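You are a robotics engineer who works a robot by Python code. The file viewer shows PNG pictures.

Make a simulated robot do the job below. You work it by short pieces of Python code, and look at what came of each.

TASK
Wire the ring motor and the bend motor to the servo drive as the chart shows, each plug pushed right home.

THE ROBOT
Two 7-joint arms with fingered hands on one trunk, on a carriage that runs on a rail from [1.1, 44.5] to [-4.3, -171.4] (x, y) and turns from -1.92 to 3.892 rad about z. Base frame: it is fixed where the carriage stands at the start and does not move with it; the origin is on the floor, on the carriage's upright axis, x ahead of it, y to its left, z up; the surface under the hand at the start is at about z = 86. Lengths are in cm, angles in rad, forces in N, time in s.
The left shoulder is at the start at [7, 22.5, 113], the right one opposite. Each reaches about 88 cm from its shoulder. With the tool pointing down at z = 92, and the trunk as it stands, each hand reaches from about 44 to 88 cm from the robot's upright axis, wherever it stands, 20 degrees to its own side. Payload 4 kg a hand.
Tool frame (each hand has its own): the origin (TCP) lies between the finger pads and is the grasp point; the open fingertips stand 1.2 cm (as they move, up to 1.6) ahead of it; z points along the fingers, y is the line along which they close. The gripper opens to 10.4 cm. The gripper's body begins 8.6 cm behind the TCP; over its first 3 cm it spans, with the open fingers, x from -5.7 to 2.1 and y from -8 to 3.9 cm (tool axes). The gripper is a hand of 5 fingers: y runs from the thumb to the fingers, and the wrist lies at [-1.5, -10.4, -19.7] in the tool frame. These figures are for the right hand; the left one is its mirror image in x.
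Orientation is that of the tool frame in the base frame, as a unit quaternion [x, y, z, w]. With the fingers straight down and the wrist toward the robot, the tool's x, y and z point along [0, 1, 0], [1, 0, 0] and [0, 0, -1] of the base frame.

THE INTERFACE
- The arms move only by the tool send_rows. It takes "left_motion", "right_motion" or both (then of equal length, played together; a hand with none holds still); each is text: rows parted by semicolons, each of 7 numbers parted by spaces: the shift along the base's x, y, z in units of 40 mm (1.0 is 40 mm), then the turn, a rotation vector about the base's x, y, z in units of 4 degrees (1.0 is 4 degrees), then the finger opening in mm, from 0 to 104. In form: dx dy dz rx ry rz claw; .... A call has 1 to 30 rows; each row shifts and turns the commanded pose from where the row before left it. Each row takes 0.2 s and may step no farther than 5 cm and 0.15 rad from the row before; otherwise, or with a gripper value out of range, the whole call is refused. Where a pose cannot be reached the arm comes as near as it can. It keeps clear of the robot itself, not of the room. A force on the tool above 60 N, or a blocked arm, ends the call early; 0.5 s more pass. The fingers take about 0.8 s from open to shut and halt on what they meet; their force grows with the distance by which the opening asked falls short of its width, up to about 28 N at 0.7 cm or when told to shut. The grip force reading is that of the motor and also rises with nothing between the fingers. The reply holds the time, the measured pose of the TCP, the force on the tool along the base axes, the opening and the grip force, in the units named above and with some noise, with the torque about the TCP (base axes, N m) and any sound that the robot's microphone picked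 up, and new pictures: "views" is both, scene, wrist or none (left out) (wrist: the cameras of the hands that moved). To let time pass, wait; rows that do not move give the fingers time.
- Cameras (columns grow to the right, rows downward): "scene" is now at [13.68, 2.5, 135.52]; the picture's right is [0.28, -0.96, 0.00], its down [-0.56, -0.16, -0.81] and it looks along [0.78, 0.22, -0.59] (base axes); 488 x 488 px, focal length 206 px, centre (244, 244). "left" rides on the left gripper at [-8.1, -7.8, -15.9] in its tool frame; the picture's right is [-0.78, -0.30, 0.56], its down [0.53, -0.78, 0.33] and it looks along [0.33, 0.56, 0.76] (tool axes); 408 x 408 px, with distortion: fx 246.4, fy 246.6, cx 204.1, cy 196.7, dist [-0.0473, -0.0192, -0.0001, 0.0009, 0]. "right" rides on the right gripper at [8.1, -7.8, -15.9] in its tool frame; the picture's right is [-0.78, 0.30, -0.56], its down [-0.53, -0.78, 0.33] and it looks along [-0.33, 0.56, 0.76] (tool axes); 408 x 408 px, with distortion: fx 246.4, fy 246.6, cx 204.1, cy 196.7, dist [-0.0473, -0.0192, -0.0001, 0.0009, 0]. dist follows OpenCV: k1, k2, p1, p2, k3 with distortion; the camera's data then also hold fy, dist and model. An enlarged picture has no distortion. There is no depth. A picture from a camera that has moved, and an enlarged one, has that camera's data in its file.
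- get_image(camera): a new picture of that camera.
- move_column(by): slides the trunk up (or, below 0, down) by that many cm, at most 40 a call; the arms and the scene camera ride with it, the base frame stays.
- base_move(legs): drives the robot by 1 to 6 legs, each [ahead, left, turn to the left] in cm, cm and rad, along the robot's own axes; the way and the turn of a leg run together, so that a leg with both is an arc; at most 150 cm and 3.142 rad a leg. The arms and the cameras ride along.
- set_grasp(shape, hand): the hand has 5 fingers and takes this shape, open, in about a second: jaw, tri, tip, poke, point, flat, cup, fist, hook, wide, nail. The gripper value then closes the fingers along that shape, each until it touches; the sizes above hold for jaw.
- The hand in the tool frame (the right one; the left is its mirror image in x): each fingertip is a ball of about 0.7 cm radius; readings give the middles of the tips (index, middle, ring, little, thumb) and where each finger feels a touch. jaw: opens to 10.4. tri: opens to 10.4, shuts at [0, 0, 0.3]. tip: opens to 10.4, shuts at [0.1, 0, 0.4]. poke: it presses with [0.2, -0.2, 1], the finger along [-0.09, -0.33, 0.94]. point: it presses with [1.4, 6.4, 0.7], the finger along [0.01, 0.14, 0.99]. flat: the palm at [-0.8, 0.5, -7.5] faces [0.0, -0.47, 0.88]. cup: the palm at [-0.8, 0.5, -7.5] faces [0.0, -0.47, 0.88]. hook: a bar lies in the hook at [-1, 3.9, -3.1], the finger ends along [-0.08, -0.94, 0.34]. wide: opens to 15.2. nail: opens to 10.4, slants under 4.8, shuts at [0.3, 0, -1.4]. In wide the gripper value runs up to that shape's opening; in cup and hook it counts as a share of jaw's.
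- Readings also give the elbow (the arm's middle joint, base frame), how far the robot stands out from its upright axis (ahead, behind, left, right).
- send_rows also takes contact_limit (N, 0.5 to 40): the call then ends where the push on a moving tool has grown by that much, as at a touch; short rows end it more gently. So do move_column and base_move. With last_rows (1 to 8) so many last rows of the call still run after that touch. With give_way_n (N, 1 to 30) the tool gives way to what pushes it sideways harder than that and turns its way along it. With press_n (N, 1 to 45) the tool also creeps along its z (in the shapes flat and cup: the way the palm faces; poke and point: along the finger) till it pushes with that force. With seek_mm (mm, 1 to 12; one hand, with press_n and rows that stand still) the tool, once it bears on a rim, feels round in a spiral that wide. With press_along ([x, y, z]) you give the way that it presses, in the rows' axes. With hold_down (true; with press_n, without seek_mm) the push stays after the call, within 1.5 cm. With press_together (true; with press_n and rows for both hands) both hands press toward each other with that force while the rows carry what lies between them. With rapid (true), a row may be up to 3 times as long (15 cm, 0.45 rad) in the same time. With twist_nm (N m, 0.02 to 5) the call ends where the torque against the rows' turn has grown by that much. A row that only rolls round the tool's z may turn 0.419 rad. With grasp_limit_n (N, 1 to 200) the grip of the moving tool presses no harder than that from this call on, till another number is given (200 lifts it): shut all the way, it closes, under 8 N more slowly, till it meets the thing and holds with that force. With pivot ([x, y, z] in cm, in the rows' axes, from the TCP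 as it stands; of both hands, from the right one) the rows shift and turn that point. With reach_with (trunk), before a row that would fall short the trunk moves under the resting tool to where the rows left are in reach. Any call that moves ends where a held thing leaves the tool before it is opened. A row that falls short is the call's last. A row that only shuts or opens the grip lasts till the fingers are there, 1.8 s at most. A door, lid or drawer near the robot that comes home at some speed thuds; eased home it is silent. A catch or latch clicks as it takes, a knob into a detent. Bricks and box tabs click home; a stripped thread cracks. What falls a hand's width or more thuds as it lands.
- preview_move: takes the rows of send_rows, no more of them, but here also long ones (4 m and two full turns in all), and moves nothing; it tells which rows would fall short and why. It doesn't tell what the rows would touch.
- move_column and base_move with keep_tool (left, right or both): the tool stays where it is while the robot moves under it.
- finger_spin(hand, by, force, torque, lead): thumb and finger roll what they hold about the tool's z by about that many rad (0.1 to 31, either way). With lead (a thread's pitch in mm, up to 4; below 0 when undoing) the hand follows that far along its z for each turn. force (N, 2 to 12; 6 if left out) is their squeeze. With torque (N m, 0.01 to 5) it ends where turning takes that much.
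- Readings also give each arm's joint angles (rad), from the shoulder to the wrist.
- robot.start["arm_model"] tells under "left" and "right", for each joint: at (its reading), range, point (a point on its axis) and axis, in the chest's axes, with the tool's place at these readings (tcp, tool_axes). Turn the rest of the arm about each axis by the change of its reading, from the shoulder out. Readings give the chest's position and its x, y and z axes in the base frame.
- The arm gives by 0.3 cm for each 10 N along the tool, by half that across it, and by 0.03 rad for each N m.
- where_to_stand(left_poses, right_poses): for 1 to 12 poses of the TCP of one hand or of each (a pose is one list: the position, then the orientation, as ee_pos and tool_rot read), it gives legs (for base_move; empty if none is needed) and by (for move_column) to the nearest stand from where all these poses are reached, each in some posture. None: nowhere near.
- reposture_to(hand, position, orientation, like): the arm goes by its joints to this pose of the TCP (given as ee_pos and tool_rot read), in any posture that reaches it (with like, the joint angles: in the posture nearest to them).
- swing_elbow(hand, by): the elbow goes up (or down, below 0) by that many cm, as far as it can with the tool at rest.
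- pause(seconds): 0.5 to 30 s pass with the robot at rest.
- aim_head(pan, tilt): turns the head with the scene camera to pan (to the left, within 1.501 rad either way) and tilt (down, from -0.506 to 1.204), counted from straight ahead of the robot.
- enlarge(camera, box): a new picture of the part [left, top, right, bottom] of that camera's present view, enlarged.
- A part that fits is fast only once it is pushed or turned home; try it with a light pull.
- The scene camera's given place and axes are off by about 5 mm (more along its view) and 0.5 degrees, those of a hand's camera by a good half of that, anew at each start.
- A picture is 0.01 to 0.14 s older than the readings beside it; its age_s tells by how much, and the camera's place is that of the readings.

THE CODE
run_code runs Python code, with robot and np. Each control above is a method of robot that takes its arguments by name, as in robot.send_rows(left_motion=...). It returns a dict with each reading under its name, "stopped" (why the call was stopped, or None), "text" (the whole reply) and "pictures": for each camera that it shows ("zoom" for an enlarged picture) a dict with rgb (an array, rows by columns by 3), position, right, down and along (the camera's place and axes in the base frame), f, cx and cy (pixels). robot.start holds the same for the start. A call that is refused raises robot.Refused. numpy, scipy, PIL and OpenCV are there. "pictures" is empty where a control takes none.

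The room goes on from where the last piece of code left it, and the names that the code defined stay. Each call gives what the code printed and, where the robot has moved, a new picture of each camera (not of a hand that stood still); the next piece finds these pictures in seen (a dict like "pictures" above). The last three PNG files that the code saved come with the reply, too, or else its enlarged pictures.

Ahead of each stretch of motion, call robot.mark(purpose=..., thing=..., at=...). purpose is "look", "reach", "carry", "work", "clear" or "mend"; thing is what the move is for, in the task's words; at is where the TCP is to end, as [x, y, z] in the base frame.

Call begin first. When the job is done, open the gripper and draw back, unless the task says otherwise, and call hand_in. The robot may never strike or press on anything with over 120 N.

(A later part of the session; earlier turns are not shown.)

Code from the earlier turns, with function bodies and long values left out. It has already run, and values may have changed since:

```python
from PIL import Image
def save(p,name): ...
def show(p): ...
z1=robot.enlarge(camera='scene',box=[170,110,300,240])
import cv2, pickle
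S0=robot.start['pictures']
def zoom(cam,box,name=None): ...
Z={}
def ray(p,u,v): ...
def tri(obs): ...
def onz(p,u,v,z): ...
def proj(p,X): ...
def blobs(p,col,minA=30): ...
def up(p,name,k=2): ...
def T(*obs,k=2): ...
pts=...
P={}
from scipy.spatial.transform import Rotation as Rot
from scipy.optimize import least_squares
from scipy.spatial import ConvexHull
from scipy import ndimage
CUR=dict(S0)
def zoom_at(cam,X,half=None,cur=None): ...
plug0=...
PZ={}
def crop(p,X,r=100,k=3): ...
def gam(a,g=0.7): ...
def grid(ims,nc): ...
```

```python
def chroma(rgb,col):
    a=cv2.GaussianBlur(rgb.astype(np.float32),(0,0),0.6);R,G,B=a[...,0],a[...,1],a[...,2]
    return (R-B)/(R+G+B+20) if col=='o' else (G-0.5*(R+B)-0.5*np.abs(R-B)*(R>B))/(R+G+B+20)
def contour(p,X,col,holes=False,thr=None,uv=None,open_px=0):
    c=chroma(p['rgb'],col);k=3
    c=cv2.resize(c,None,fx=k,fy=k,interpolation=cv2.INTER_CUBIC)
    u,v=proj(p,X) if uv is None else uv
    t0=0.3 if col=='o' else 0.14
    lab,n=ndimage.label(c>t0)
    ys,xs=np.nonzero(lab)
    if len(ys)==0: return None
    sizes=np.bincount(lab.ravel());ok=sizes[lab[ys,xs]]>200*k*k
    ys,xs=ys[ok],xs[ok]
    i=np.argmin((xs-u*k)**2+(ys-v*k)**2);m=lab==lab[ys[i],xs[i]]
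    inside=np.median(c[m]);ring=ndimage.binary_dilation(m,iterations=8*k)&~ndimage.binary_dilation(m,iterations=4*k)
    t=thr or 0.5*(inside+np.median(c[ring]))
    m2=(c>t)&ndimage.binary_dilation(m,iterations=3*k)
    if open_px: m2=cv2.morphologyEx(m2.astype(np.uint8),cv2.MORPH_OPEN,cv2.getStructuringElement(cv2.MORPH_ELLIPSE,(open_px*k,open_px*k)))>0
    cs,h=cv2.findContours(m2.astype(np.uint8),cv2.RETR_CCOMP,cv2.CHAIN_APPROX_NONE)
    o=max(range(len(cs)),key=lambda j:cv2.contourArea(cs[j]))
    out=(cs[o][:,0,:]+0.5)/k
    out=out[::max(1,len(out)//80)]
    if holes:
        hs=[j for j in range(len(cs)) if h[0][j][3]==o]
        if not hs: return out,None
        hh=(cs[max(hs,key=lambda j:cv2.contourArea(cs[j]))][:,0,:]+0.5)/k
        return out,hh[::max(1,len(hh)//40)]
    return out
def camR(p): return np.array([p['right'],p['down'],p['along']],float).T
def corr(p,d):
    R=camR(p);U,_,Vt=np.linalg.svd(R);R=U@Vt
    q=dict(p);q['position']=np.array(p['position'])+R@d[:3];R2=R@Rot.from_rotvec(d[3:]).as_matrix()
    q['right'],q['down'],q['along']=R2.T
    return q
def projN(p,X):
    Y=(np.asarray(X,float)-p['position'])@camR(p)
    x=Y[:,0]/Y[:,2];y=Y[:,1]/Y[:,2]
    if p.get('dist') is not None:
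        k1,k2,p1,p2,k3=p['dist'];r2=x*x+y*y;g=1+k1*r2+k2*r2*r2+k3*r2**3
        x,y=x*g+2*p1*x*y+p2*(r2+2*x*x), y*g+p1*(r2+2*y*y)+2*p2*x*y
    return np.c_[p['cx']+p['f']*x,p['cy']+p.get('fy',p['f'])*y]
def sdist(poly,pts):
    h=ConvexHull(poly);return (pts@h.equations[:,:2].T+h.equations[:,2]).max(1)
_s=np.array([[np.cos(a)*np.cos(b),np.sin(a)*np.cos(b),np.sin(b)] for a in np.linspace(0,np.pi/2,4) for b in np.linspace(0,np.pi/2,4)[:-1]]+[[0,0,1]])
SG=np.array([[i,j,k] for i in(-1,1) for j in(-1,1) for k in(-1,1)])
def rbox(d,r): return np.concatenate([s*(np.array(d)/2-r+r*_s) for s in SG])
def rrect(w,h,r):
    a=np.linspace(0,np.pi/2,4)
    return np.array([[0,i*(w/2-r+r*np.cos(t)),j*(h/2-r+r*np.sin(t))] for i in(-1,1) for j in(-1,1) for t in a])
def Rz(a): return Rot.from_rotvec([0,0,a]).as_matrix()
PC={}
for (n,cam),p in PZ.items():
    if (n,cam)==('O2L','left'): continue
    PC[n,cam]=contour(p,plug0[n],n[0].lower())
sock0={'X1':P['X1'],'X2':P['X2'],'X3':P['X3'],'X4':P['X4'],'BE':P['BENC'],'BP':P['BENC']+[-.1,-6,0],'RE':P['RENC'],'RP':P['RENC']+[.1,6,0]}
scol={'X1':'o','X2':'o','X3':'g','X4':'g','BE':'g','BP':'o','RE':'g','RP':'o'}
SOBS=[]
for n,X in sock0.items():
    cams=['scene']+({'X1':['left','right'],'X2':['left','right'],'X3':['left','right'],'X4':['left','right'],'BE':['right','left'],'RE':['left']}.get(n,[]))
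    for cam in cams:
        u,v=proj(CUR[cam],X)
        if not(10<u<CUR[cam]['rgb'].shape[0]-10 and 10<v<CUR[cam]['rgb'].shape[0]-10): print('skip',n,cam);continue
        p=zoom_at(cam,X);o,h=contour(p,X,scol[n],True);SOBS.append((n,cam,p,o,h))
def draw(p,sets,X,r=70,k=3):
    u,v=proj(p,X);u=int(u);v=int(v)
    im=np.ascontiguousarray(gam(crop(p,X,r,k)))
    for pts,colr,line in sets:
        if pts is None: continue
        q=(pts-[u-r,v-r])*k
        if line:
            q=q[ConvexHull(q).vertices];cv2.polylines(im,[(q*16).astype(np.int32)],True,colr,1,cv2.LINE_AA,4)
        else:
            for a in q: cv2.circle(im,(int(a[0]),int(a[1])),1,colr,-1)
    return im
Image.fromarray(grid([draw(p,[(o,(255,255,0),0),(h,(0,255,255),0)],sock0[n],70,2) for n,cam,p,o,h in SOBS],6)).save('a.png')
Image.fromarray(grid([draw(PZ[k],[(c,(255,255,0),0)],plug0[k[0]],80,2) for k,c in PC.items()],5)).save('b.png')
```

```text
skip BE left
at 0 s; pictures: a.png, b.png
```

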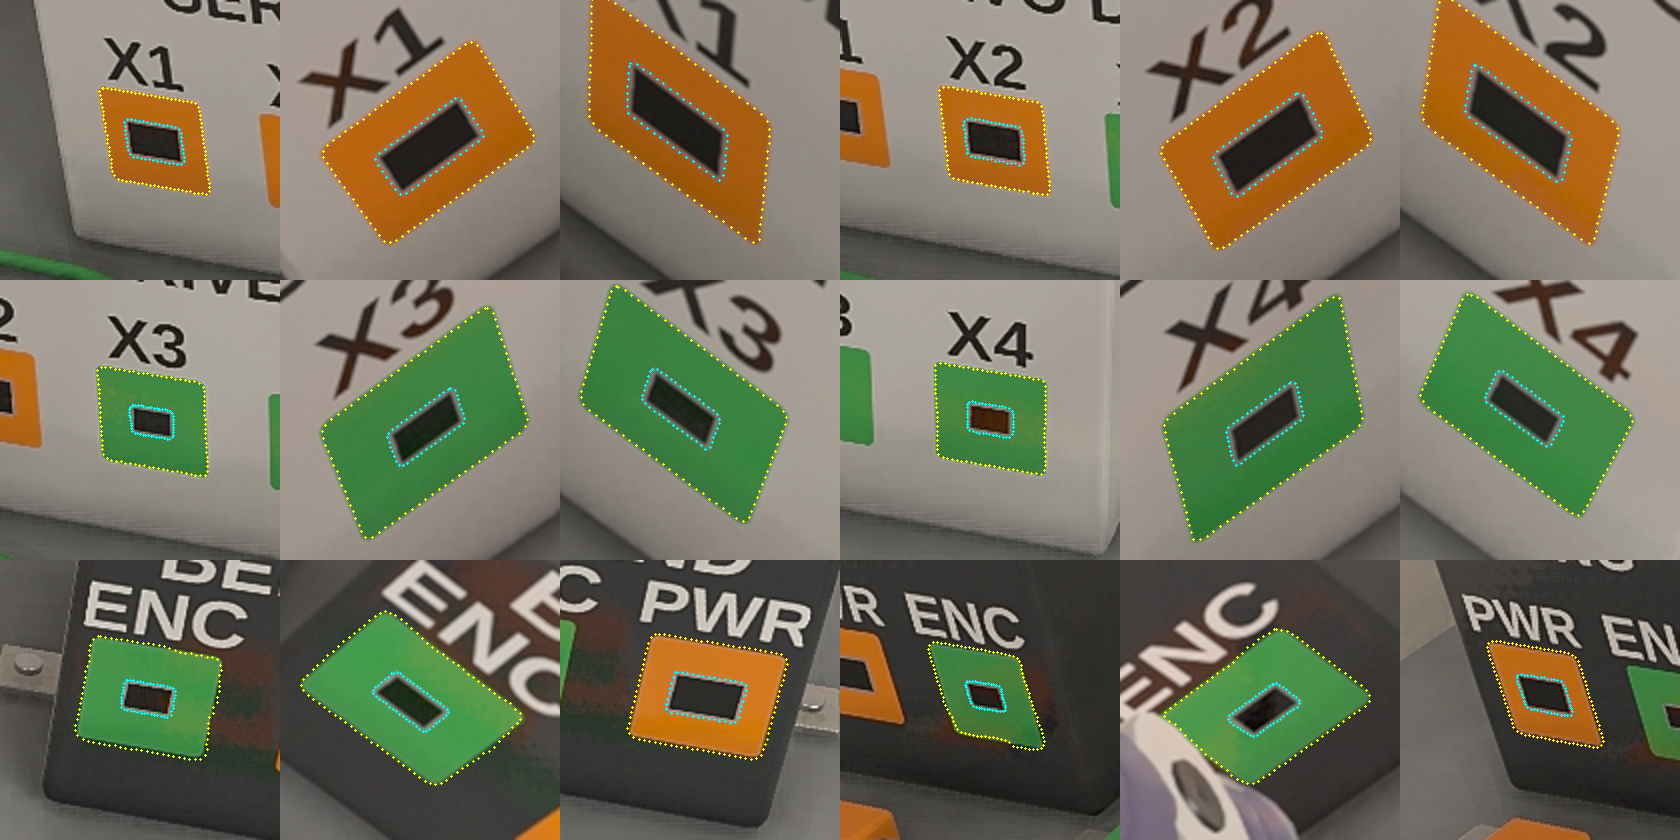

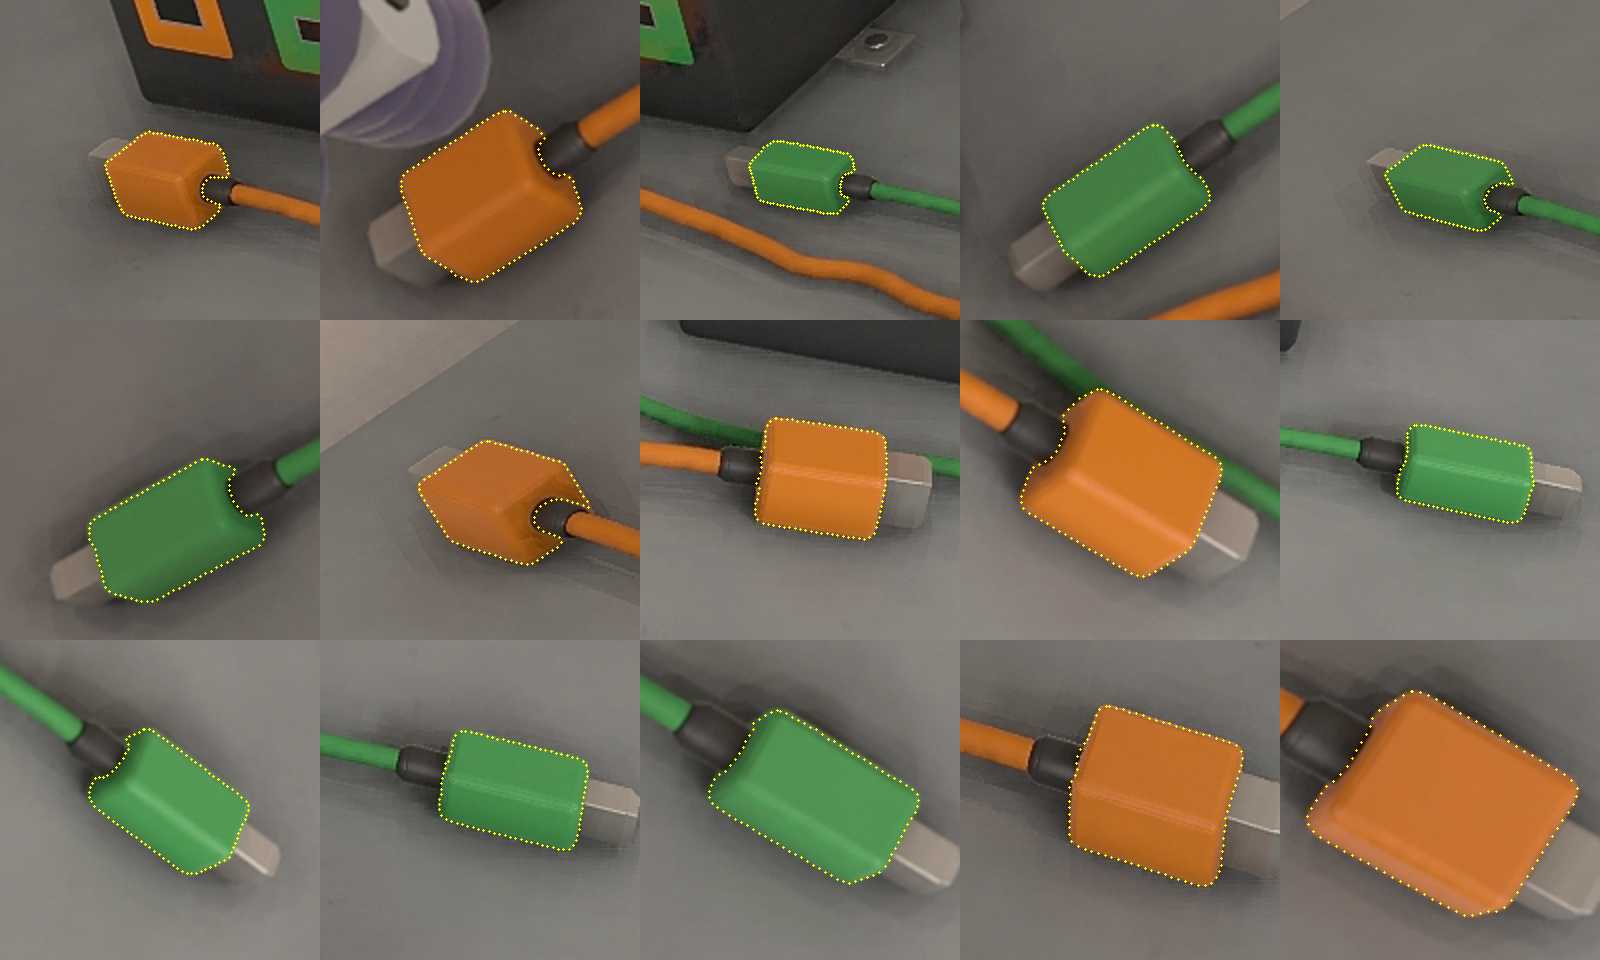

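```python
PAR={'cam_scene':np.zeros(6),'cam_left':np.zeros(6),'cam_right':np.zeros(6),'tz':np.array([86.]),
 'drive':np.array([77.3,29.8,-0.03,90.7,6.]),'ring':np.array([79.,63.3,-0.03,90.3,5.6]),'bend':np.array([76.4,-3,-0.03,90.7,5.6]),
 'sq':np.array([3.9,3.9]),'ho':np.array([2.2,1.5]),'hg':np.array([1.6,1.1]),
 'do':np.array([3.4,2.4,2.6]),'dg':np.array([3.4,1.7,1.9]),'r':np.array([0.25])}
for n,X in plug0.items(): PAR[n]=np.array([X[0],X[1],np.pi/2 if n[-1]=='L' else -np.pi/2])
SDEF={'X1':('drive',1.5),'X2':('drive',.5),'X3':('drive',-.5),'X4':('drive',-1.5),'RP':('ring',.5),'RE':('ring',-.5),'BE':('bend',.5),'BP':('bend',-.5)}
def sockpose(n,Q=None):
    Q=Q or PAR;d,k=SDEF[n];x,y,a,z,pt=Q[d];R=Rz(a)
    return np.array([x,y,z])+R@[0,k*pt,0],R
def plugpose(n,Q=None):
    Q=Q or PAR;x,y,a=Q[n];return np.array([x,y,Q['tz'][0]+Q['d'+n[0].lower()][2]/2]),Rz(a)
OBS=[]  # (kind,name,cam,pic,data)
for n,cam,p,o,h in SOBS: OBS.append(('sock',n,cam,p,(o,h)))
for (n,cam),c in PC.items(): OBS.append(('plug',n,cam,PZ[n,cam],c))
def resid_obs(ob,Q):
    kind,n,cam,p,data=ob;q=corr(p,Q['cam_'+cam])
    if 'id' in p and 'e_%d'%p['id'] in Q: q=corr(q,Q['e_%d'%p['id']])
    if kind=='sock':
        X,R=sockpose(n,Q);o,h=data;r=[]
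        if o is not None: r.append(sdist(projN(q,X+rrect(*Q['sq'],0.15)@R.T),o))
        if h is not None: r.append(sdist(projN(q,X+rrect(*Q['h'+scol[n]],0.05)@R.T),h))
        return np.concatenate(r)
    X,R=plugpose(n,Q)
    return sdist(projN(q,X+rbox(Q['d'+n[0].lower()],Q['r'][0])@R.T),data)
def soft(r,c=0.7): return np.sign(r)*c*np.sqrt(np.log1p((r/c)**2))
def prior(Q):
    r=[Q['cam_scene']/[.4,.4,.6,.007,.007,.007]]+[Q['cam_'+c]/[.22,.22,.3,.004,.004,.004] for c in('left','right')]
    r+=[Q[k]/[.04,.04,.04,.0012,.0012,.0012] for k in Q if k.startswith('e_')]
    return np.concatenate(r)
def solve(keys=None,c=0.7,w=0.5,nfev=30,extra=None):
    keys=keys or list(PAR);x0=np.concatenate([PAR[k] for k in keys]);idx=np.cumsum([0]+[len(PAR[k]) for k in keys])
    def un(x):
        Q=dict(PAR);Q.update({k:x[idx[i]:idx[i+1]] for i,k in enumerate(keys)});return Q
    def f(x):
        Q=un(x);return np.concatenate([w*soft(resid_obs(o,Q),c) for o in OBS]+[prior(Q)]+([extra(Q)] if extra else []))
    s=least_squares(f,x0,x_scale='jac',max_nfev=nfev,diff_step=None)
    PAR.update({k:v.copy() for k,v in un(s.x).items()})
    sd=np.sqrt(np.diag(np.linalg.pinv(s.jac.T@s.jac)))
    return {k:sd[idx[i]:idx[i+1]] for i,k in enumerate(keys)},s.cost
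import time;t=time.time()
solve(c=30,nfev=10);solve(c=3,nfev=8);sd,cost=solve(nfev=10)
np.set_printoptions(precision=3)
for k in PAR: print(k,PAR[k],'+-',sd[k])
print(cost,time.time()-t,[round(float(np.median(np.abs(resid_obs(o,PAR)))),2) for o in OBS])
```

```text
cam_scene [-0.149 -0.237 -0.651 -0.002 -0.007  0.006] +- [0.226 0.257 0.291 0.002 0.002 0.002]
cam_left [ 0.011 -0.007  0.01   0.001 -0.     0.002] +- [0.198 0.185 0.204 0.003 0.002 0.002]
cam_right [-0.026  0.019  0.195 -0.001 -0.    -0.003] +- [0.181 0.173 0.202 0.003 0.002 0.002]
tz [86.531] +- [0.626]
drive [76.505 29.883 -0.024 91.441  5.962] +- [0.534 0.205 0.003 0.572 0.065]
ring [76.958 62.413  0.007 91.695  5.764] +- [0.56  0.471 0.008 0.579 0.091]
bend [75.6   -2.786 -0.034 91.516  5.922] +- [0.536 0.364 0.008 0.575 0.077]
sq [3.735 3.707] +- [0.041 0.043]
ho [2.083 1.511] +- [0.031 0.028]
hg [1.494 1.115] +- [0.024 0.022]
do [3.345 2.386 2.354] +- [0.044 0.036 0.046]
dg [3.313 1.759 1.739] +- [0.045 0.033 0.042]
r [0.282] +- [0.032]
O1L [71.979 63.139  1.532] +- [0.504 0.475 0.02 ]
G1L [74.52  52.148  1.553] +- [0.524 0.366 0.018]
G2L [57.086 66.573  1.531] +- [0.36  0.502 0.014]
O2L [49.654 71.678  1.492] +- [0.309 0.563 0.021]
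O1R [69.237 -1.857 -1.534] +- [0.47  0.351 0.015]
G1R [ 70.875 -12.863  -1.626] +- [0.492 0.469 0.017]
G2R [54.419  1.522 -1.613] +- [0.321 0.303 0.011]
O2R [45.2    6.752 -1.644] +- [0.247 0.248 0.01 ]
102.08227871071375 36.31045389175415 [0.14, 0.13, 0.27, 0.17, 0.16, 0.27, 0.21, 0.22, 0.34, 0.26, 0.2, 0.24, 0.74, 0.67, 1.09, 0.49, 0.56, 0.62, 0.25, 0.35, 0.16, 0.22, 0.24, 0.14, 0.23, 0.22, 0.26, 0.17, 0.24, 0.16, 0.18, 0.42, 0.23]
at 0 s; pictures: none, as the robot has not moved
```

```python
def extra(Q):
    return np.array([(Q[d][4]-6)/0.01 for d in('drive','ring','bend')]+[(Q['ring'][3]-Q['drive'][3])/0.02,(Q['bend'][3]-Q['drive'][3])/0.02,(Q['tz'][0]-86)/0.4])
sd,cost=solve(nfev=8,extra=extra)
for k in PAR: print(k,PAR[k],'+-',sd[k])
robot.mark(purpose='reach',thing='plug of the far orange cable',at=[44.7,6.3,123.9])
r=robot.set_grasp(shape='tip',hand='right');print(r['text'])
z=zoom('scene',[220,70,380,230]);up(z,'a.png')
```

```text
cam_scene [-0.095 -0.133 -0.796 -0.002 -0.006  0.006] +- [0.182 0.181 0.204 0.002 0.002 0.002]
cam_left [-0.013  0.007  0.04   0.001 -0.001  0.002] +- [0.17  0.178 0.186 0.003 0.002 0.002]
cam_right [-0.021  0.008  0.239 -0.001  0.001 -0.003] +- [0.166 0.173 0.186 0.003 0.002 0.002]
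tz [86.097] +- [0.19]
drive [76.82  29.906 -0.023 91.083  6.001] +- [0.209 0.195 0.003 0.188 0.009]
ring [77.56  62.904 -0.007 91.091  5.999] +- [0.236 0.212 0.006 0.188 0.01 ]
bend [76.008 -3.027 -0.028 91.087  5.999] +- [0.223 0.204 0.008 0.189 0.01 ]
sq [3.761 3.733] +- [0.011 0.015]
ho [2.102 1.522] +- [0.022 0.023]
hg [1.506 1.124] +- [0.018 0.018]
do [3.373 2.405 2.372] +- [0.023 0.025 0.038]
dg [3.34  1.772 1.755] +- [0.025 0.027 0.038]
r [0.284] +- [0.032]
O1L [72.296 63.42   1.533] +- [0.239 0.211 0.02 ]
G1L [74.855 52.342  1.553] +- [0.23  0.203 0.018]
G2L [57.283 66.878  1.531] +- [0.228 0.201 0.014]
O2L [49.804 72.025  1.491] +- [0.235 0.208 0.021]
O1R [69.547 -2.073 -1.533] +- [0.221 0.197 0.015]
G1R [ 71.202 -13.177  -1.626] +- [0.235 0.212 0.017]
G2R [54.604  1.343 -1.613] +- [0.205 0.178 0.011]
O2R [45.311  6.619 -1.644] +- [0.2   0.168 0.01 ]
clock: 0.9
left_ee_pos: [40.68, 47.56, 123.73]
left_tool_rot: [0.707, 0.707, 0.0, 0.0]
left_ft_force: [0.5, 0.5, 0.2]
left_torque: [-0.06, -0.02, -0.03]
left_width: 10.37
left_grip_force: 0.1
left_shape: jaw
left_fingertips: [[-0.57, 5.88, 0.26], [1.21, 5.89, 0.48], [2.83, 6.02, -0.01], [4.22, 5.73, -1.94], [-0.04, -5.94, 0.26]]
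left_joint angles: [0.115, 1.789, 0.674, 1.7, 1.777, -1.676, 0.265]
left_elbow: [7.73, 55.58, 121.95]
right_ee_pos: [44.73, 6.3, 123.94]
right_tool_rot: [0.707, 0.707, 0.0, -0.001]
right_ft_force: [-0.3, -0.1, 0.4]
right_torque: [-0.03, 0.0, 0.03]
right_width: 10.34
right_grip_force: 0.0
right_shape: tip
right_fingertips: [[0.03, 5.88, 0.27], [-0.93, -0.43, -4.21], [-2.45, -0.77, -5.02], [-3.6, -1.0, -5.49], [0.0, -5.9, 0.25]]
right_joint angles: [2.149, 0.133, -1.25, 1.583, -1.637, 1.883, -1.712]
right_elbow: [34.82, -25.3, 132.12]
trunk travel left (down, up): [-62.5, 31.5]
robot x, y, heading: [0.29, -0.6, 0.002]
stands out: [51.4, 22.8, 66.8, 193.7]
chest position: [0.12, 0.03, 112.94]
chest axes: [[1.0, 0.0, 0.0], [0.0, 1.0, 0.0], [0.0, 0.0, 1.0]]
head pan, tilt: [0.281, 0.628]
at 1 s; pictures: scene, a.png
```

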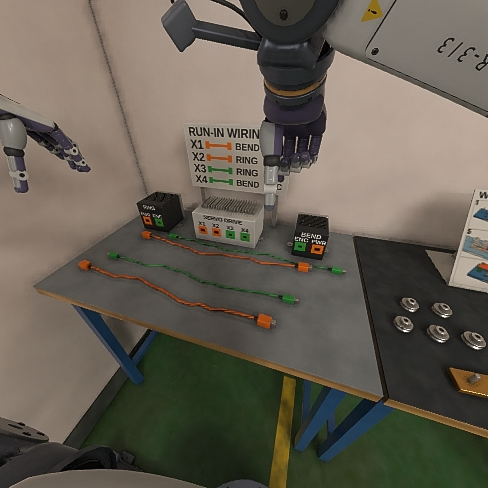

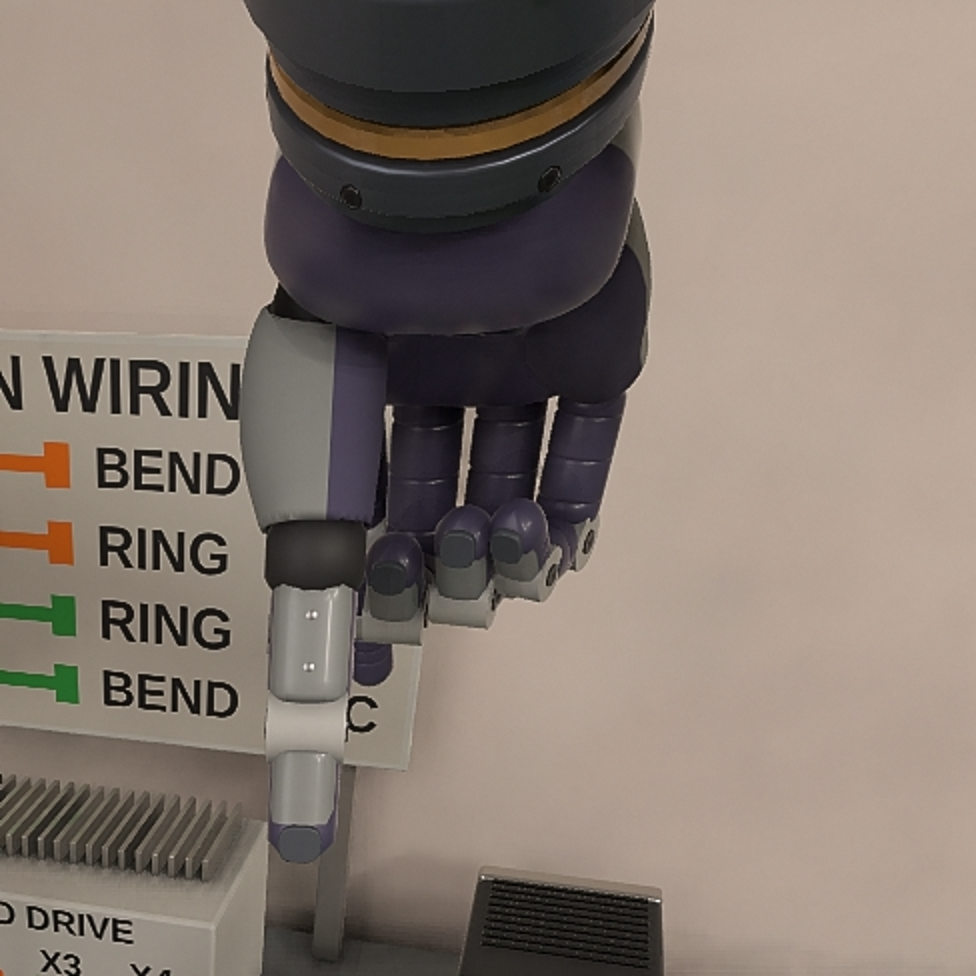

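```python
pr=robot.get_image(camera='right')['pictures']['right']; up(pr,'a.png')
zr=zoom('right',[150,120,330,300]);up(zr,'b.png')
zl=zoom('scene',[0,85,120,205]);up(zl,'c.png')
zs=z
```

```text
at 1 s; pictures: a.png, b.png, c.png
```

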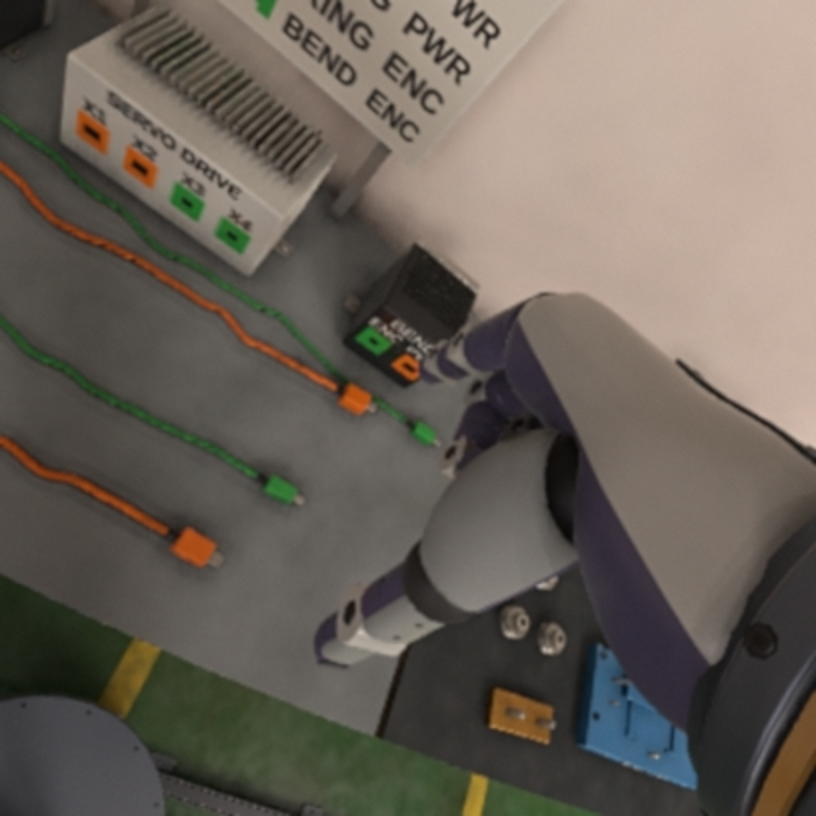

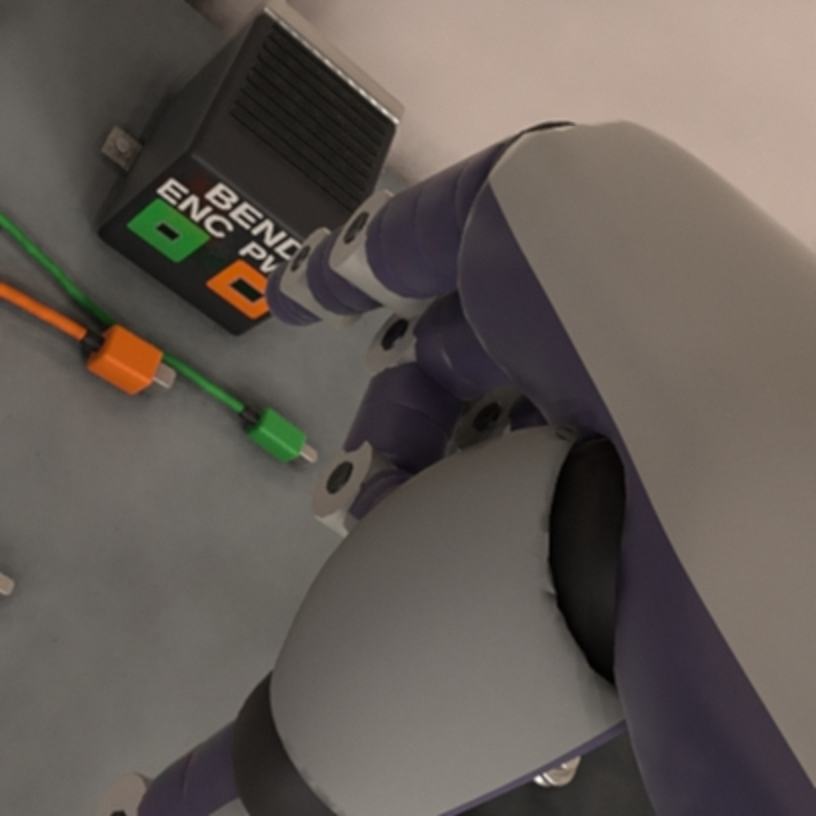

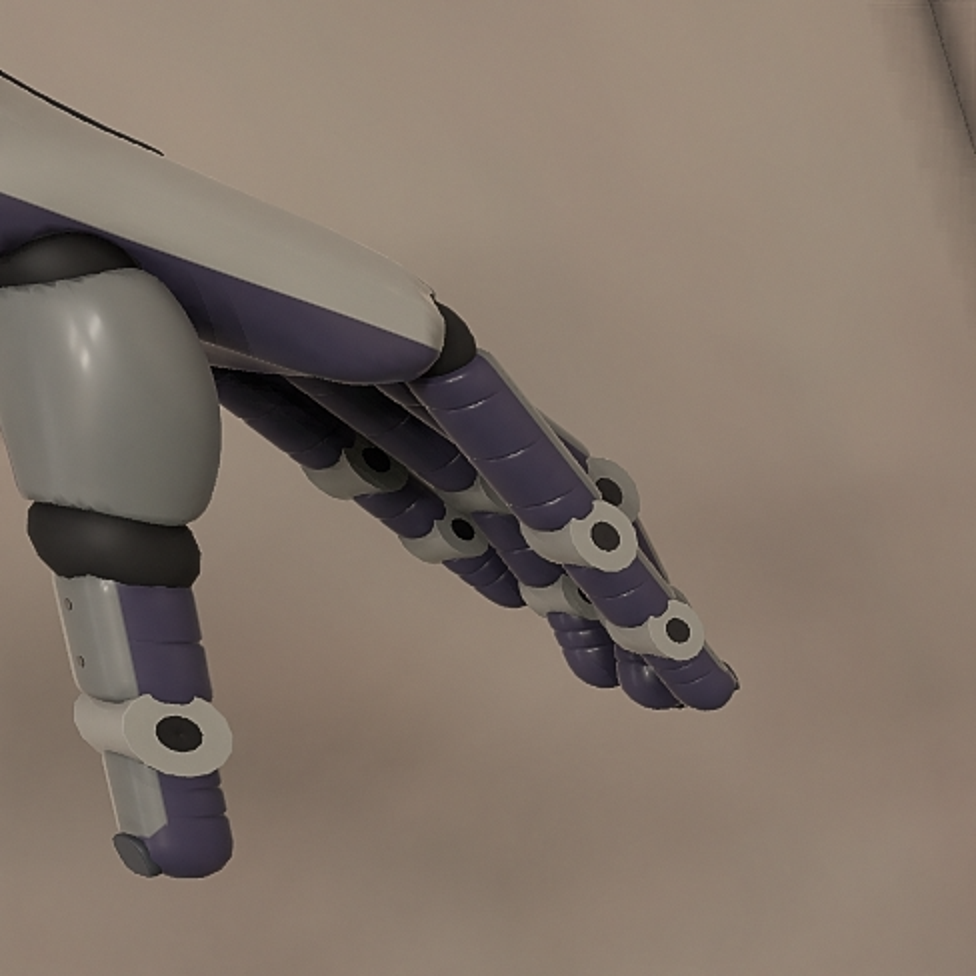

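```python
ST=r
def tool(h,st=None):
    st=st or ST
    return np.array(st[h+'_ee_pos'],float),Rot.from_quat(st[h+'_tool_rot']).as_matrix()
def ontool(p,u,v,h,ax,val):
    o,d=ray(p,u,v);t,R=tool(h);o=R.T@(o-t);d=R.T@d
    return o+d*(val-o[ax])/d[ax]
for nm,uv,x in[('idx DIP',(299,257),1.1),('idx PIP',(355,226),1.5),('mid PIP',(393,333),0.05),('mid DIP',(339,476),-0.1),('ring PIP',(485,415),-1.9)]:
    print(nm,ontool(zr,uv[0]/2,uv[1]/2,'right',0,x))
for nm,uv,x in[('idx DIP',(678,630),-1.6),('idx PIP',(604,536),-1.9),('idx MCP back',(440,297),-1.8),('thumb IP',(179,734),-1),('th MCP',(120,545),-0.5),('back',(160,153),-1)]:
    print('L',nm,ontool(zl,uv[0]/2,uv[1]/2,'left',0,x))
for nm,uv,y in[('lit PIP low',(580,570),2.5),('lit PIP out',(601,535),2.5),('lit DIP low',(535,601),0.6),('lit DIP out',(560,575),0.6),('ring DIP',(463,629),1),('mid DIP',(392,643),1.3),('palm out',(651,270),0),('palm out2',(645,370),1.5)]:
    print('S',nm,ontool(zs,uv[0]/2,uv[1]/2,'right',1,y))
ps=seen['scene']
for nm,uv in [('cam top',(178,0)),('cam left',(161,27)),('cam bottom',(181,52)),('cam right',(195,30))]:
    print(nm,ontool(ps,*uv,'right',1,-8.5))
AM=robot.start['arm_model']
def fk(h,q,full=False):
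    m=AM[h];R=np.eye(3);t=np.zeros(3);pts=[];axs=[]
    for i in range(7):
        a=np.array(m['axis'][i]);a=a/np.linalg.norm(a);p=np.array(m['point'][i])
        pts.append(R@p+t);axs.append(R@a)
        Ri=Rot.from_rotvec(a*(q[i]-m['at'][i])).as_matrix()
        t=R@(p-Ri@p)+t;R=R@Ri
    X=R@np.array(m['tcp'])+t;Rt=R@np.array(m['tool_axes']).T
    return (X,Rt,np.array(pts),np.array(axs)) if full else (X,Rt)
for h in('left','right'):
    X,Rt,pts,_=fk(h,AM[h]['at'],True);print(np.linalg.norm(pts[3]-pts[1]),np.linalg.norm(pts[5]-pts[3]),Rt.T@(pts[5]-X),Rt.T@(pts[6]-X))
```

```text
idx DIP [ 1.1    5.506 -1.104]
idx PIP [ 1.5    4.553 -3.62 ]
mid PIP [ 0.05   3.328 -3.391]
mid DIP [-0.1    0.74  -2.776]
ring PIP [-1.9    2.726 -3.78 ]
L idx DIP [-1.6    5.879 -0.573]
L idx PIP [-1.9    4.878 -2.976]
L idx MCP back [-1.8    3.763 -7.951]
L thumb IP [-1.    -4.612 -1.126]
L th MCP [-0.5   -3.463 -4.393]
L back [ -1.      0.445 -10.593]
S lit PIP low [-5.137  2.5   -3.26 ]
S lit PIP out [-5.459  2.5   -4.091]
S lit DIP low [-4.191  0.6   -2.963]
S lit DIP out [-4.642  0.6   -3.587]
S ring DIP [-2.626  1.    -2.059]
S mid DIP [-0.926  1.3   -1.475]
S palm out [-5.263  0.    -9.63 ]
S palm out2 [-5.624  1.5   -7.709]
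cam top [  8.275  -8.5   -17.714]
cam left [ 10.236  -8.5   -16.285]
cam bottom [  8.618  -8.5   -14.632]
cam right [  7.032  -8.5   -15.949]
34.05736484227751 32.06859211128546 [  1.501 -10.439 -19.731] [  1.504  -7.13  -15.331]
34.054758845130586 32.06255448338451 [ -1.499 -10.444 -19.718] [ -1.499  -7.133 -15.329]
at 1 s; pictures: none, as the robot has not moved
```

```python
ps=corr(S0['scene'],PAR['cam_scene'])
for nm,uv,zz in [('table FL',(34,286),86),('table FR',(385,400),86),('table BR',(352,235),86),('table left',(120,228),86),('floor/wall a',(72,438),0),('floor/wall b',(150,332),0),('floor/wall c',(110,385),0)]:
    print(nm,onz(ps,*uv,zz))
def onx(p,u,v,x):
    o,d=ray(p,u,v);return o+d*(x-o[0])/d[0]
def cz(n): return corr(Z[n],PAR['cam_'+{'s':'scene','r':'right','l':'left'}[n[0]]])
print('drive TL',onx(cz('s_drive'),42,164,77.1),'TR',onx(cz('s_drive'),416,220,76.5))
print('ring TL',onx(cz('s_ring'),98,138,77.6),'TR',onx(cz('s_ring'),248,161,77.5),'back',onz(cz('s_ring'),360,80,97))
print('bend TL',onx(cz('s_bend'),122,155,76.2),'TR',onx(cz('s_bend'),321,182,75.9))
print('chart',tri([(cz('r_chart'),219,184),(corr(z1['pictures']['zoom'],PAR['cam_scene']),440,322)]))
print('corner line',onx(ps,120,150,93),onx(ps,85,20,93))
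zz=zoom('scene',[0,244,244,488]);up(zz,'a.png')
```

```text
table FL [38.268 81.47  86.   ]
table FR [ 35.28  -20.245  86.   ]
table BR [ 97.74  -21.444  86.   ]
table left [75.551 81.115 86.   ]
floor/wall a [13.763 91.942  0.   ]
floor/wall b [72.225 90.257  0.   ]
floor/wall c [37.536 91.814  0.   ]
drive TL [77.1   42.568 98.493] TR [76.5   17.047 98.481]
ring TL [77.6   68.731 99.081] TR [77.5   56.466 98.904] back [96.258 59.133 97.   ]
bend TL [76.2    2.415 97.255] TR [75.9   -8.55  97.503]
chart (array([ 94.151,   8.04 , 102.171]), [0.15, 0.15])
corner line [ 93.     83.584 116.125] [ 93.     79.932 156.069]
at 1 s; pictures: a.png
```

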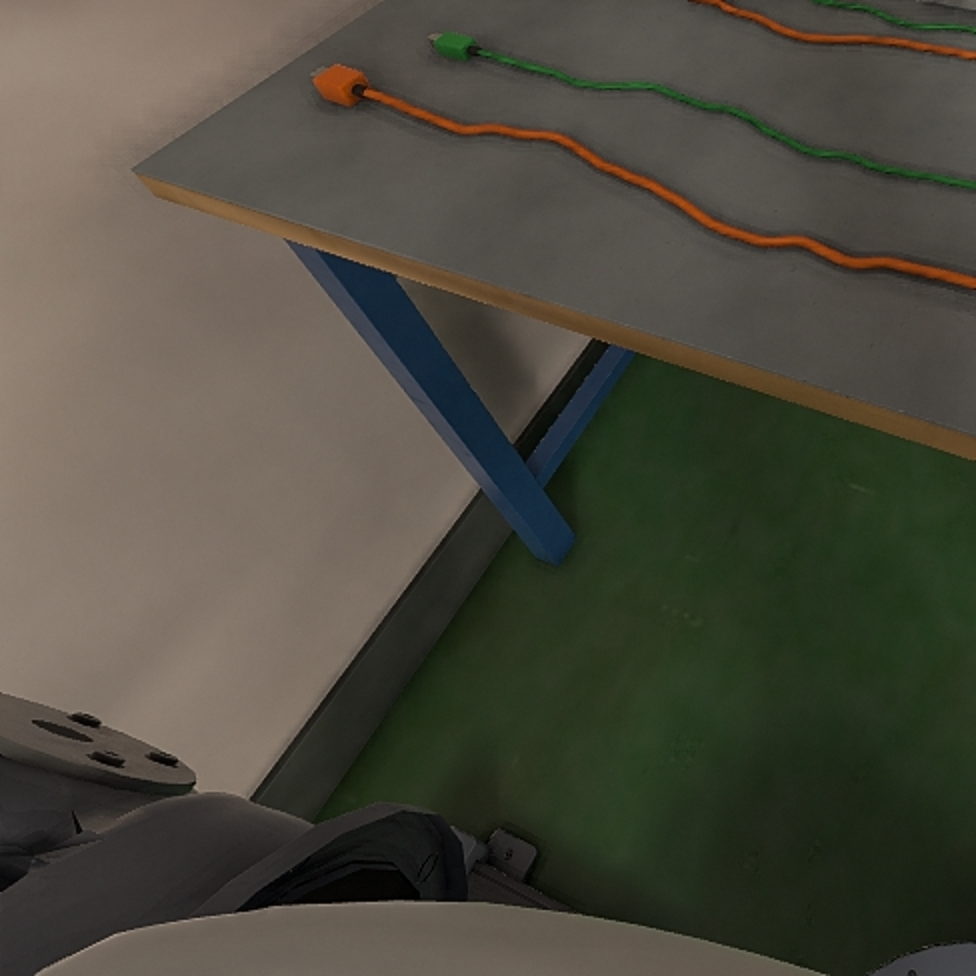

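```python
D=np.deg2rad
def graspR(sig,th,ph):
    z=np.array([np.sin(th),0,-np.cos(th)]);y=np.array([0,sig,0.])
    z,y=np.cos(ph)*z+np.sin(ph)*y,np.cos(ph)*y-np.sin(ph)*z
    return np.array([np.cross(y,z),y,z]).T
def cfg(h,n): # 'A' index toward nose, 'B' little finger toward nose
    return 'A' if (h=='left')==(n[-1]=='R') else 'B'
TH={'A':D(35),'B':D(40)};PH=D(8)
def sigof(n): return 1 if n[-1]=='R' else -1
def grasp_in_plug(h,n,tipz=0.5):
    Rg=graspR(sigof(n),TH[cfg(h,n)],PH)
    c=np.array([-0.45,0,0.1 if n[0]=='O' else 0.17])
    return c-Rg[:,2]*tipz,Rg
def pickpose(h,n):
    X,R=plugpose(n);t,Rg=grasp_in_plug(h,n);return X+R@t,R@Rg
def plug_at_sock(n,s,gap=0):
    X,R=sockpose(s);sg=sigof(n)
    Rp=R@np.array([[1,0,0],[0,0,-sg],[0,sg,0]],float).T
    return X-R[:,0]*(1.69+gap),Rp
def sockposeT(h,n,s,gap=0):
    X,R=plug_at_sock(n,s,gap);t,Rg=grasp_in_plug(h,n);return X+R@t,R@Rg
def chest(yb,head=0,dz=0): return np.array([0.12+0.025*yb,yb,112.94+dz]),Rz(head)
RNG={h:np.array(AM[h]['range']) for h in AM}
def ik(h,X,R,ch,q0,it=60,center=0.02):
    c,Rc=ch;Xl=Rc.T@(X-c);Rl=Rc.T@R;q=np.array(q0,float);lo,hi=RNG[h].T
    for k in range(it):
        x,r,pts,ax=fk(h,q,True)
        e=np.r_[(Xl-x)/30,Rot.from_matrix(Rl@r.T).as_rotvec()]
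        J=np.vstack([np.cross(ax,x-pts).T/30,ax.T])
        Jp=J.T@np.linalg.inv(J@J.T+1e-3*np.eye(6))
        u=(q-(lo+hi)/2)/((hi-lo)/2)
        dq=Jp@e-(np.eye(7)-Jp@J)@(center*10*u**3)*(k<it-8)
        q=np.clip(q+dq*min(1,0.4/np.abs(dq).max()),lo,hi)
    x,r,pts,ax=fk(h,q,True)
    err=np.linalg.norm(Xl-x)+30*np.linalg.norm(Rot.from_matrix(Rl@r.T).as_rotvec())
    return q,err,c+Rc@pts[3]
def wristdist(h,X,R,ch):
    c,Rc=ch;s=1 if h=='left' else -1
    return np.linalg.norm(X+R@[1.5*s,-10.44,-19.72]-(c+Rc@[7,22.5*s,0]))
jobs=[('left','O1R','X2'),('right','O1R','X2'),('right','G1R','X3'),('left','G1R','X3'),('left','O1L','RP'),('right','O1L','RP'),('left','G1L','RE'),('right','G1L','RE'),('right','G2L','X4'),('left','G2L','X4'),('right','G2R','BE'),('left','G2R','BE'),('left','O2R','X1'),('right','O2R','X1'),('right','O2L','BP'),('left','O2L','BP')]
for h,n,s in jobs:
    print(h,n,s,cfg(h,n),[(yb,round(wristdist(h,*pickpose(h,n),chest(yb))),round(wristdist(h,*sockposeT(h,n,s),chest(yb)))) for yb in(0,10,20,25,30,35,44)])
```

```text
left O1R X2 A [(0, 52, 62), (10, 55, 59), (20, 59, 57), (25, 62, 56), (30, 65, 56), (35, 69, 57), (44, 75, 59)]
right O1R X2 B [(0, 59, 92), (10, 54, 84), (20, 51, 77), (25, 50, 73), (30, 49, 70), (35, 49, 67), (44, 51, 63)]
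right G1R X3 B [(0, 57, 87), (10, 54, 80), (20, 52, 73), (25, 52, 70), (30, 53, 67), (35, 54, 64), (44, 56, 60)]
left G1R X3 A [(0, 58, 60), (10, 62, 57), (20, 68, 56), (25, 71, 56), (30, 74, 57), (35, 78, 58), (44, 84, 61)]
left O1L RP B [(0, 61, 65), (10, 56, 61), (20, 53, 58), (25, 52, 58), (30, 52, 57), (35, 52, 58), (44, 53, 59)]
right O1L RP A [(0, 91, 93), (10, 83, 86), (20, 75, 78), (25, 72, 75), (30, 68, 71), (35, 65, 68), (44, 60, 63)]
left G1L RE B [(0, 59, 62), (10, 56, 59), (20, 55, 58), (25, 55, 57), (30, 56, 58), (35, 57, 59), (44, 60, 61)]
right G1L RE A [(0, 84, 89), (10, 76, 81), (20, 70, 74), (25, 67, 71), (30, 64, 68), (35, 61, 65), (44, 58, 61)]
right G2L X4 A [(0, 87, 63), (10, 78, 59), (20, 69, 56), (25, 65, 55), (30, 61, 55), (35, 57, 55), (44, 50, 57)]
left G2L X4 B [(0, 51, 59), (10, 45, 63), (20, 40, 67), (25, 38, 70), (30, 38, 73), (35, 37, 76), (44, 38, 82)]
right G2R BE B [(0, 51, 69), (10, 44, 64), (20, 39, 60), (25, 37, 58), (30, 36, 57), (35, 36, 56), (44, 36, 56)]
left G2R BE A [(0, 38, 57), (10, 41, 59), (20, 46, 62), (25, 49, 64), (30, 53, 67), (35, 56, 70), (44, 63, 75)]
left O2R X1 A [(0, 28, 65), (10, 31, 60), (20, 36, 58), (25, 39, 57), (30, 43, 56), (35, 47, 56), (44, 54, 57)]
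right O2R X1 B [(0, 50, 96), (10, 42, 88), (20, 35, 81), (25, 32, 77), (30, 29, 74), (35, 28, 71), (44, 27, 66)]
right O2L BP A [(0, 89, 55), (10, 79, 55), (20, 70, 57), (25, 66, 59), (30, 61, 61), (35, 57, 63), (44, 49, 68)]
left O2L BP B [(0, 50, 71), (10, 42, 77), (20, 36, 84), (25, 33, 88), (30, 31, 92), (35, 30, 96), (44, 30, 103)]
at 1 s; pictures: none, as the robot has not moved
```

```python
from scipy.spatial.transform import Slerp
from scipy.interpolate import CubicSpline, PchipInterpolator
def fmt(poses,start,ws):
    X0,R0=start;out=[]
    for (X,R),w in zip(poses,ws):
        d=(X-X0)/4;rv=np.rad2deg(Rot.from_matrix(R@R0.T).as_rotvec())/4
        out.append(' '.join('%.4f'%v for v in[*d,*rv])+' %.1f'%w);X0,R0=X,R
    return '; '.join(out)
def path(way,n=None,vmax=3.6,wmax=0.125,ease=True):
    """smooth path through (X,R) waypoints, first is the start"""
    Xs=np.array([w[0] for w in way]);Rs=Rot.from_matrix([w[1] for w in way])
    seg=[max(np.linalg.norm(Xs[i+1]-Xs[i])/vmax,(Rs[i+1]*Rs[i].inv()).magnitude()/wmax,1e-3) for i in range(len(way)-1)]
    s=np.r_[0,np.cumsum(seg)];fx=PchipInterpolator(s,Xs);fr=Slerp(s,Rs)
    def gen(n):
        t=np.arange(1,n+1)/n
        if ease:
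            tt=np.linspace(0,1,401);v=np.minimum(1,np.minimum(0.25+tt/0.2,0.2+(1-tt)/0.25));c=np.r_[0,np.cumsum((v[1:]+v[:-1])/2)];t=np.interp(t,tt,c/c[-1])
        u=np.clip(t*s[-1],0,s[-1]);return [(fx(a),fr(a).as_matrix()) for a in u]
    if n: return gen(n)
    n=max(2,int(np.ceil(s[-1]*1.2)))
    while True:
        ps=gen(n);al=[way[0]]+ps
        if all(np.linalg.norm(b[0]-a[0])<4.8 and Rot.from_matrix(b[1]@a[1].T).magnitude()<0.145 for a,b in zip(al,al[1:])): return ps
        n+=1
def sh(P_,d): return (P_[0]+np.array(d,float),P_[1])
def prev(h,poses,w=40):
    r=robot.preview_move(**{h+'_motion':fmt(poses,tool(h),[w]*len(poses))});print(h,r['text'])
pk=pickpose('left','O1R');sk=sockposeT('left','O1R','X2')
prev('left',[sh(pk,[-1,2,8]),pk,sh(pk,[-2,6,7]),sh(sk,[-8,-12,10]),sh(sk,[-3,0,0]),sk])
pk2=pickpose('right','G1R');sk2=sockposeT('right','G1R','X3')
prev('right',[sh(pk2,[-12,-12,22]),sh(pk2,[-1,2,8]),pk2,sh(pk2,[-2,4,7]),sh(sk2,[-8,-36,4]),sh(sk2,[-1,-36,0])])
for nm,uv,zz in [('board base',(428,252),86),('board bl',(450,285),86)]: print(nm,onz(ps,*uv,zz))
def simpath(h,way,ch,q0):
    q=np.array(q0);lo,hi=RNG[h].T
    for a,b in zip(way,way[1:]):
        for X,R in path([a,b],ease=False):
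            q,err,el=ik(h,X,R,ch,q,it=12,center=0.01)
        print(np.round(q,2),'err %.2f'%err,'elbow',np.round(el),'margin %.2f'%np.minimum(q-lo,hi-q).min())
    return q
print('left');ql=simpath('left',[tool('left'),sh(pk,[-1,2,8]),pk,sh(pk,[-2,6,7]),sh(sk,[-8,-12,10])],chest(0),ST['left_joint angles'])
print('right');qr=simpath('right',[tool('right'),sh(pk2,[-12,-12,22]),pk2,sh(pk2,[-2,4,7]),sh(sk2,[-8,-36,4]),sh(sk2,[-1,-36,0])],chest(0),ST['right_joint angles'])
```

```text
left left hand would fall short: row 1, 2, 3, 4, 5, 6 (row 1: joint 1, 2 at its end (1 is at the shoulder); short by 5.9 cm and 0.07 rad; another posture of the arm reaches the last pose; with reach_with the robot looks for a place from which the rows are in reach)
left fingertips at the last pose, as now bent (base frame): [[74.7, 34.1, 85.4], [73.3, 33.1, 85.3], [71.6, 32.5, 85.2], [69.4, 33.2, 85.8], [75.0, 32.5, 97.0]]
right right hand would fall short: row 5, 6 (row 5: joint 7 at its end (1 is at the shoulder); short by 1.6 cm and 1.134 rad; another posture of the arm reaches the last pose; with reach_with the robot looks for a place from which the rows are in reach)
right fingertips at the last pose, as now bent (base frame): [[72.9, -8.2, 85.3], [71.4, -4.7, 92.1], [72.2, -3.2, 92.6], [72.7, -2.0, 92.9], [73.9, -9.3, 96.9]]
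board base [ 92.79 -48.03  86.  ]
board bl [ 75.08  -47.804  86.   ]
left
[-1.15  2.57  0.98  1.62  0.84 -0.48  2.1 ] err 13.56 elbow [ 34.  40. 124.] margin 0.00
[-1.15  2.57  0.87  1.58  0.46 -0.46  2.51] err 26.74 elbow [ 34.  40. 124.] margin 0.00
[-1.15  2.57  0.89  1.67  0.76 -0.42  2.16] err 6.07 elbow [ 34.  40. 124.] margin 0.00
[-1.06  2.23  0.84  1.55  2.49 -0.65  2.28] err 0.00 elbow [ 27.  48. 123.] margin 0.10
right
[ 2.21  0.61 -2.02  1.88 -2.07  1.6  -2.2 ] err 0.00 elbow [ 31. -41. 129.] margin 0.41
[ 1.69  0.1  -2.14  1.2  -2.26  1.35 -2.03] err 0.00 elbow [ 41. -24. 116.] margin 0.42
[ 1.82  0.05 -2.08  1.26 -2.15  1.46 -2.07] err 0.00 elbow [ 40. -23. 120.] margin 0.45
[ 1.86 -0.22 -2.33  1.02 -1.59  1.41 -3.  ] err 40.66 elbow [ 39. -14. 121.] margin 0.00
[ 1.51 -0.39 -2.37  0.23 -1.63  1.33 -3.  ] err 53.53 elbow [ 38.  -8. 110.] margin 0.00
at 1 s; pictures: scene
```

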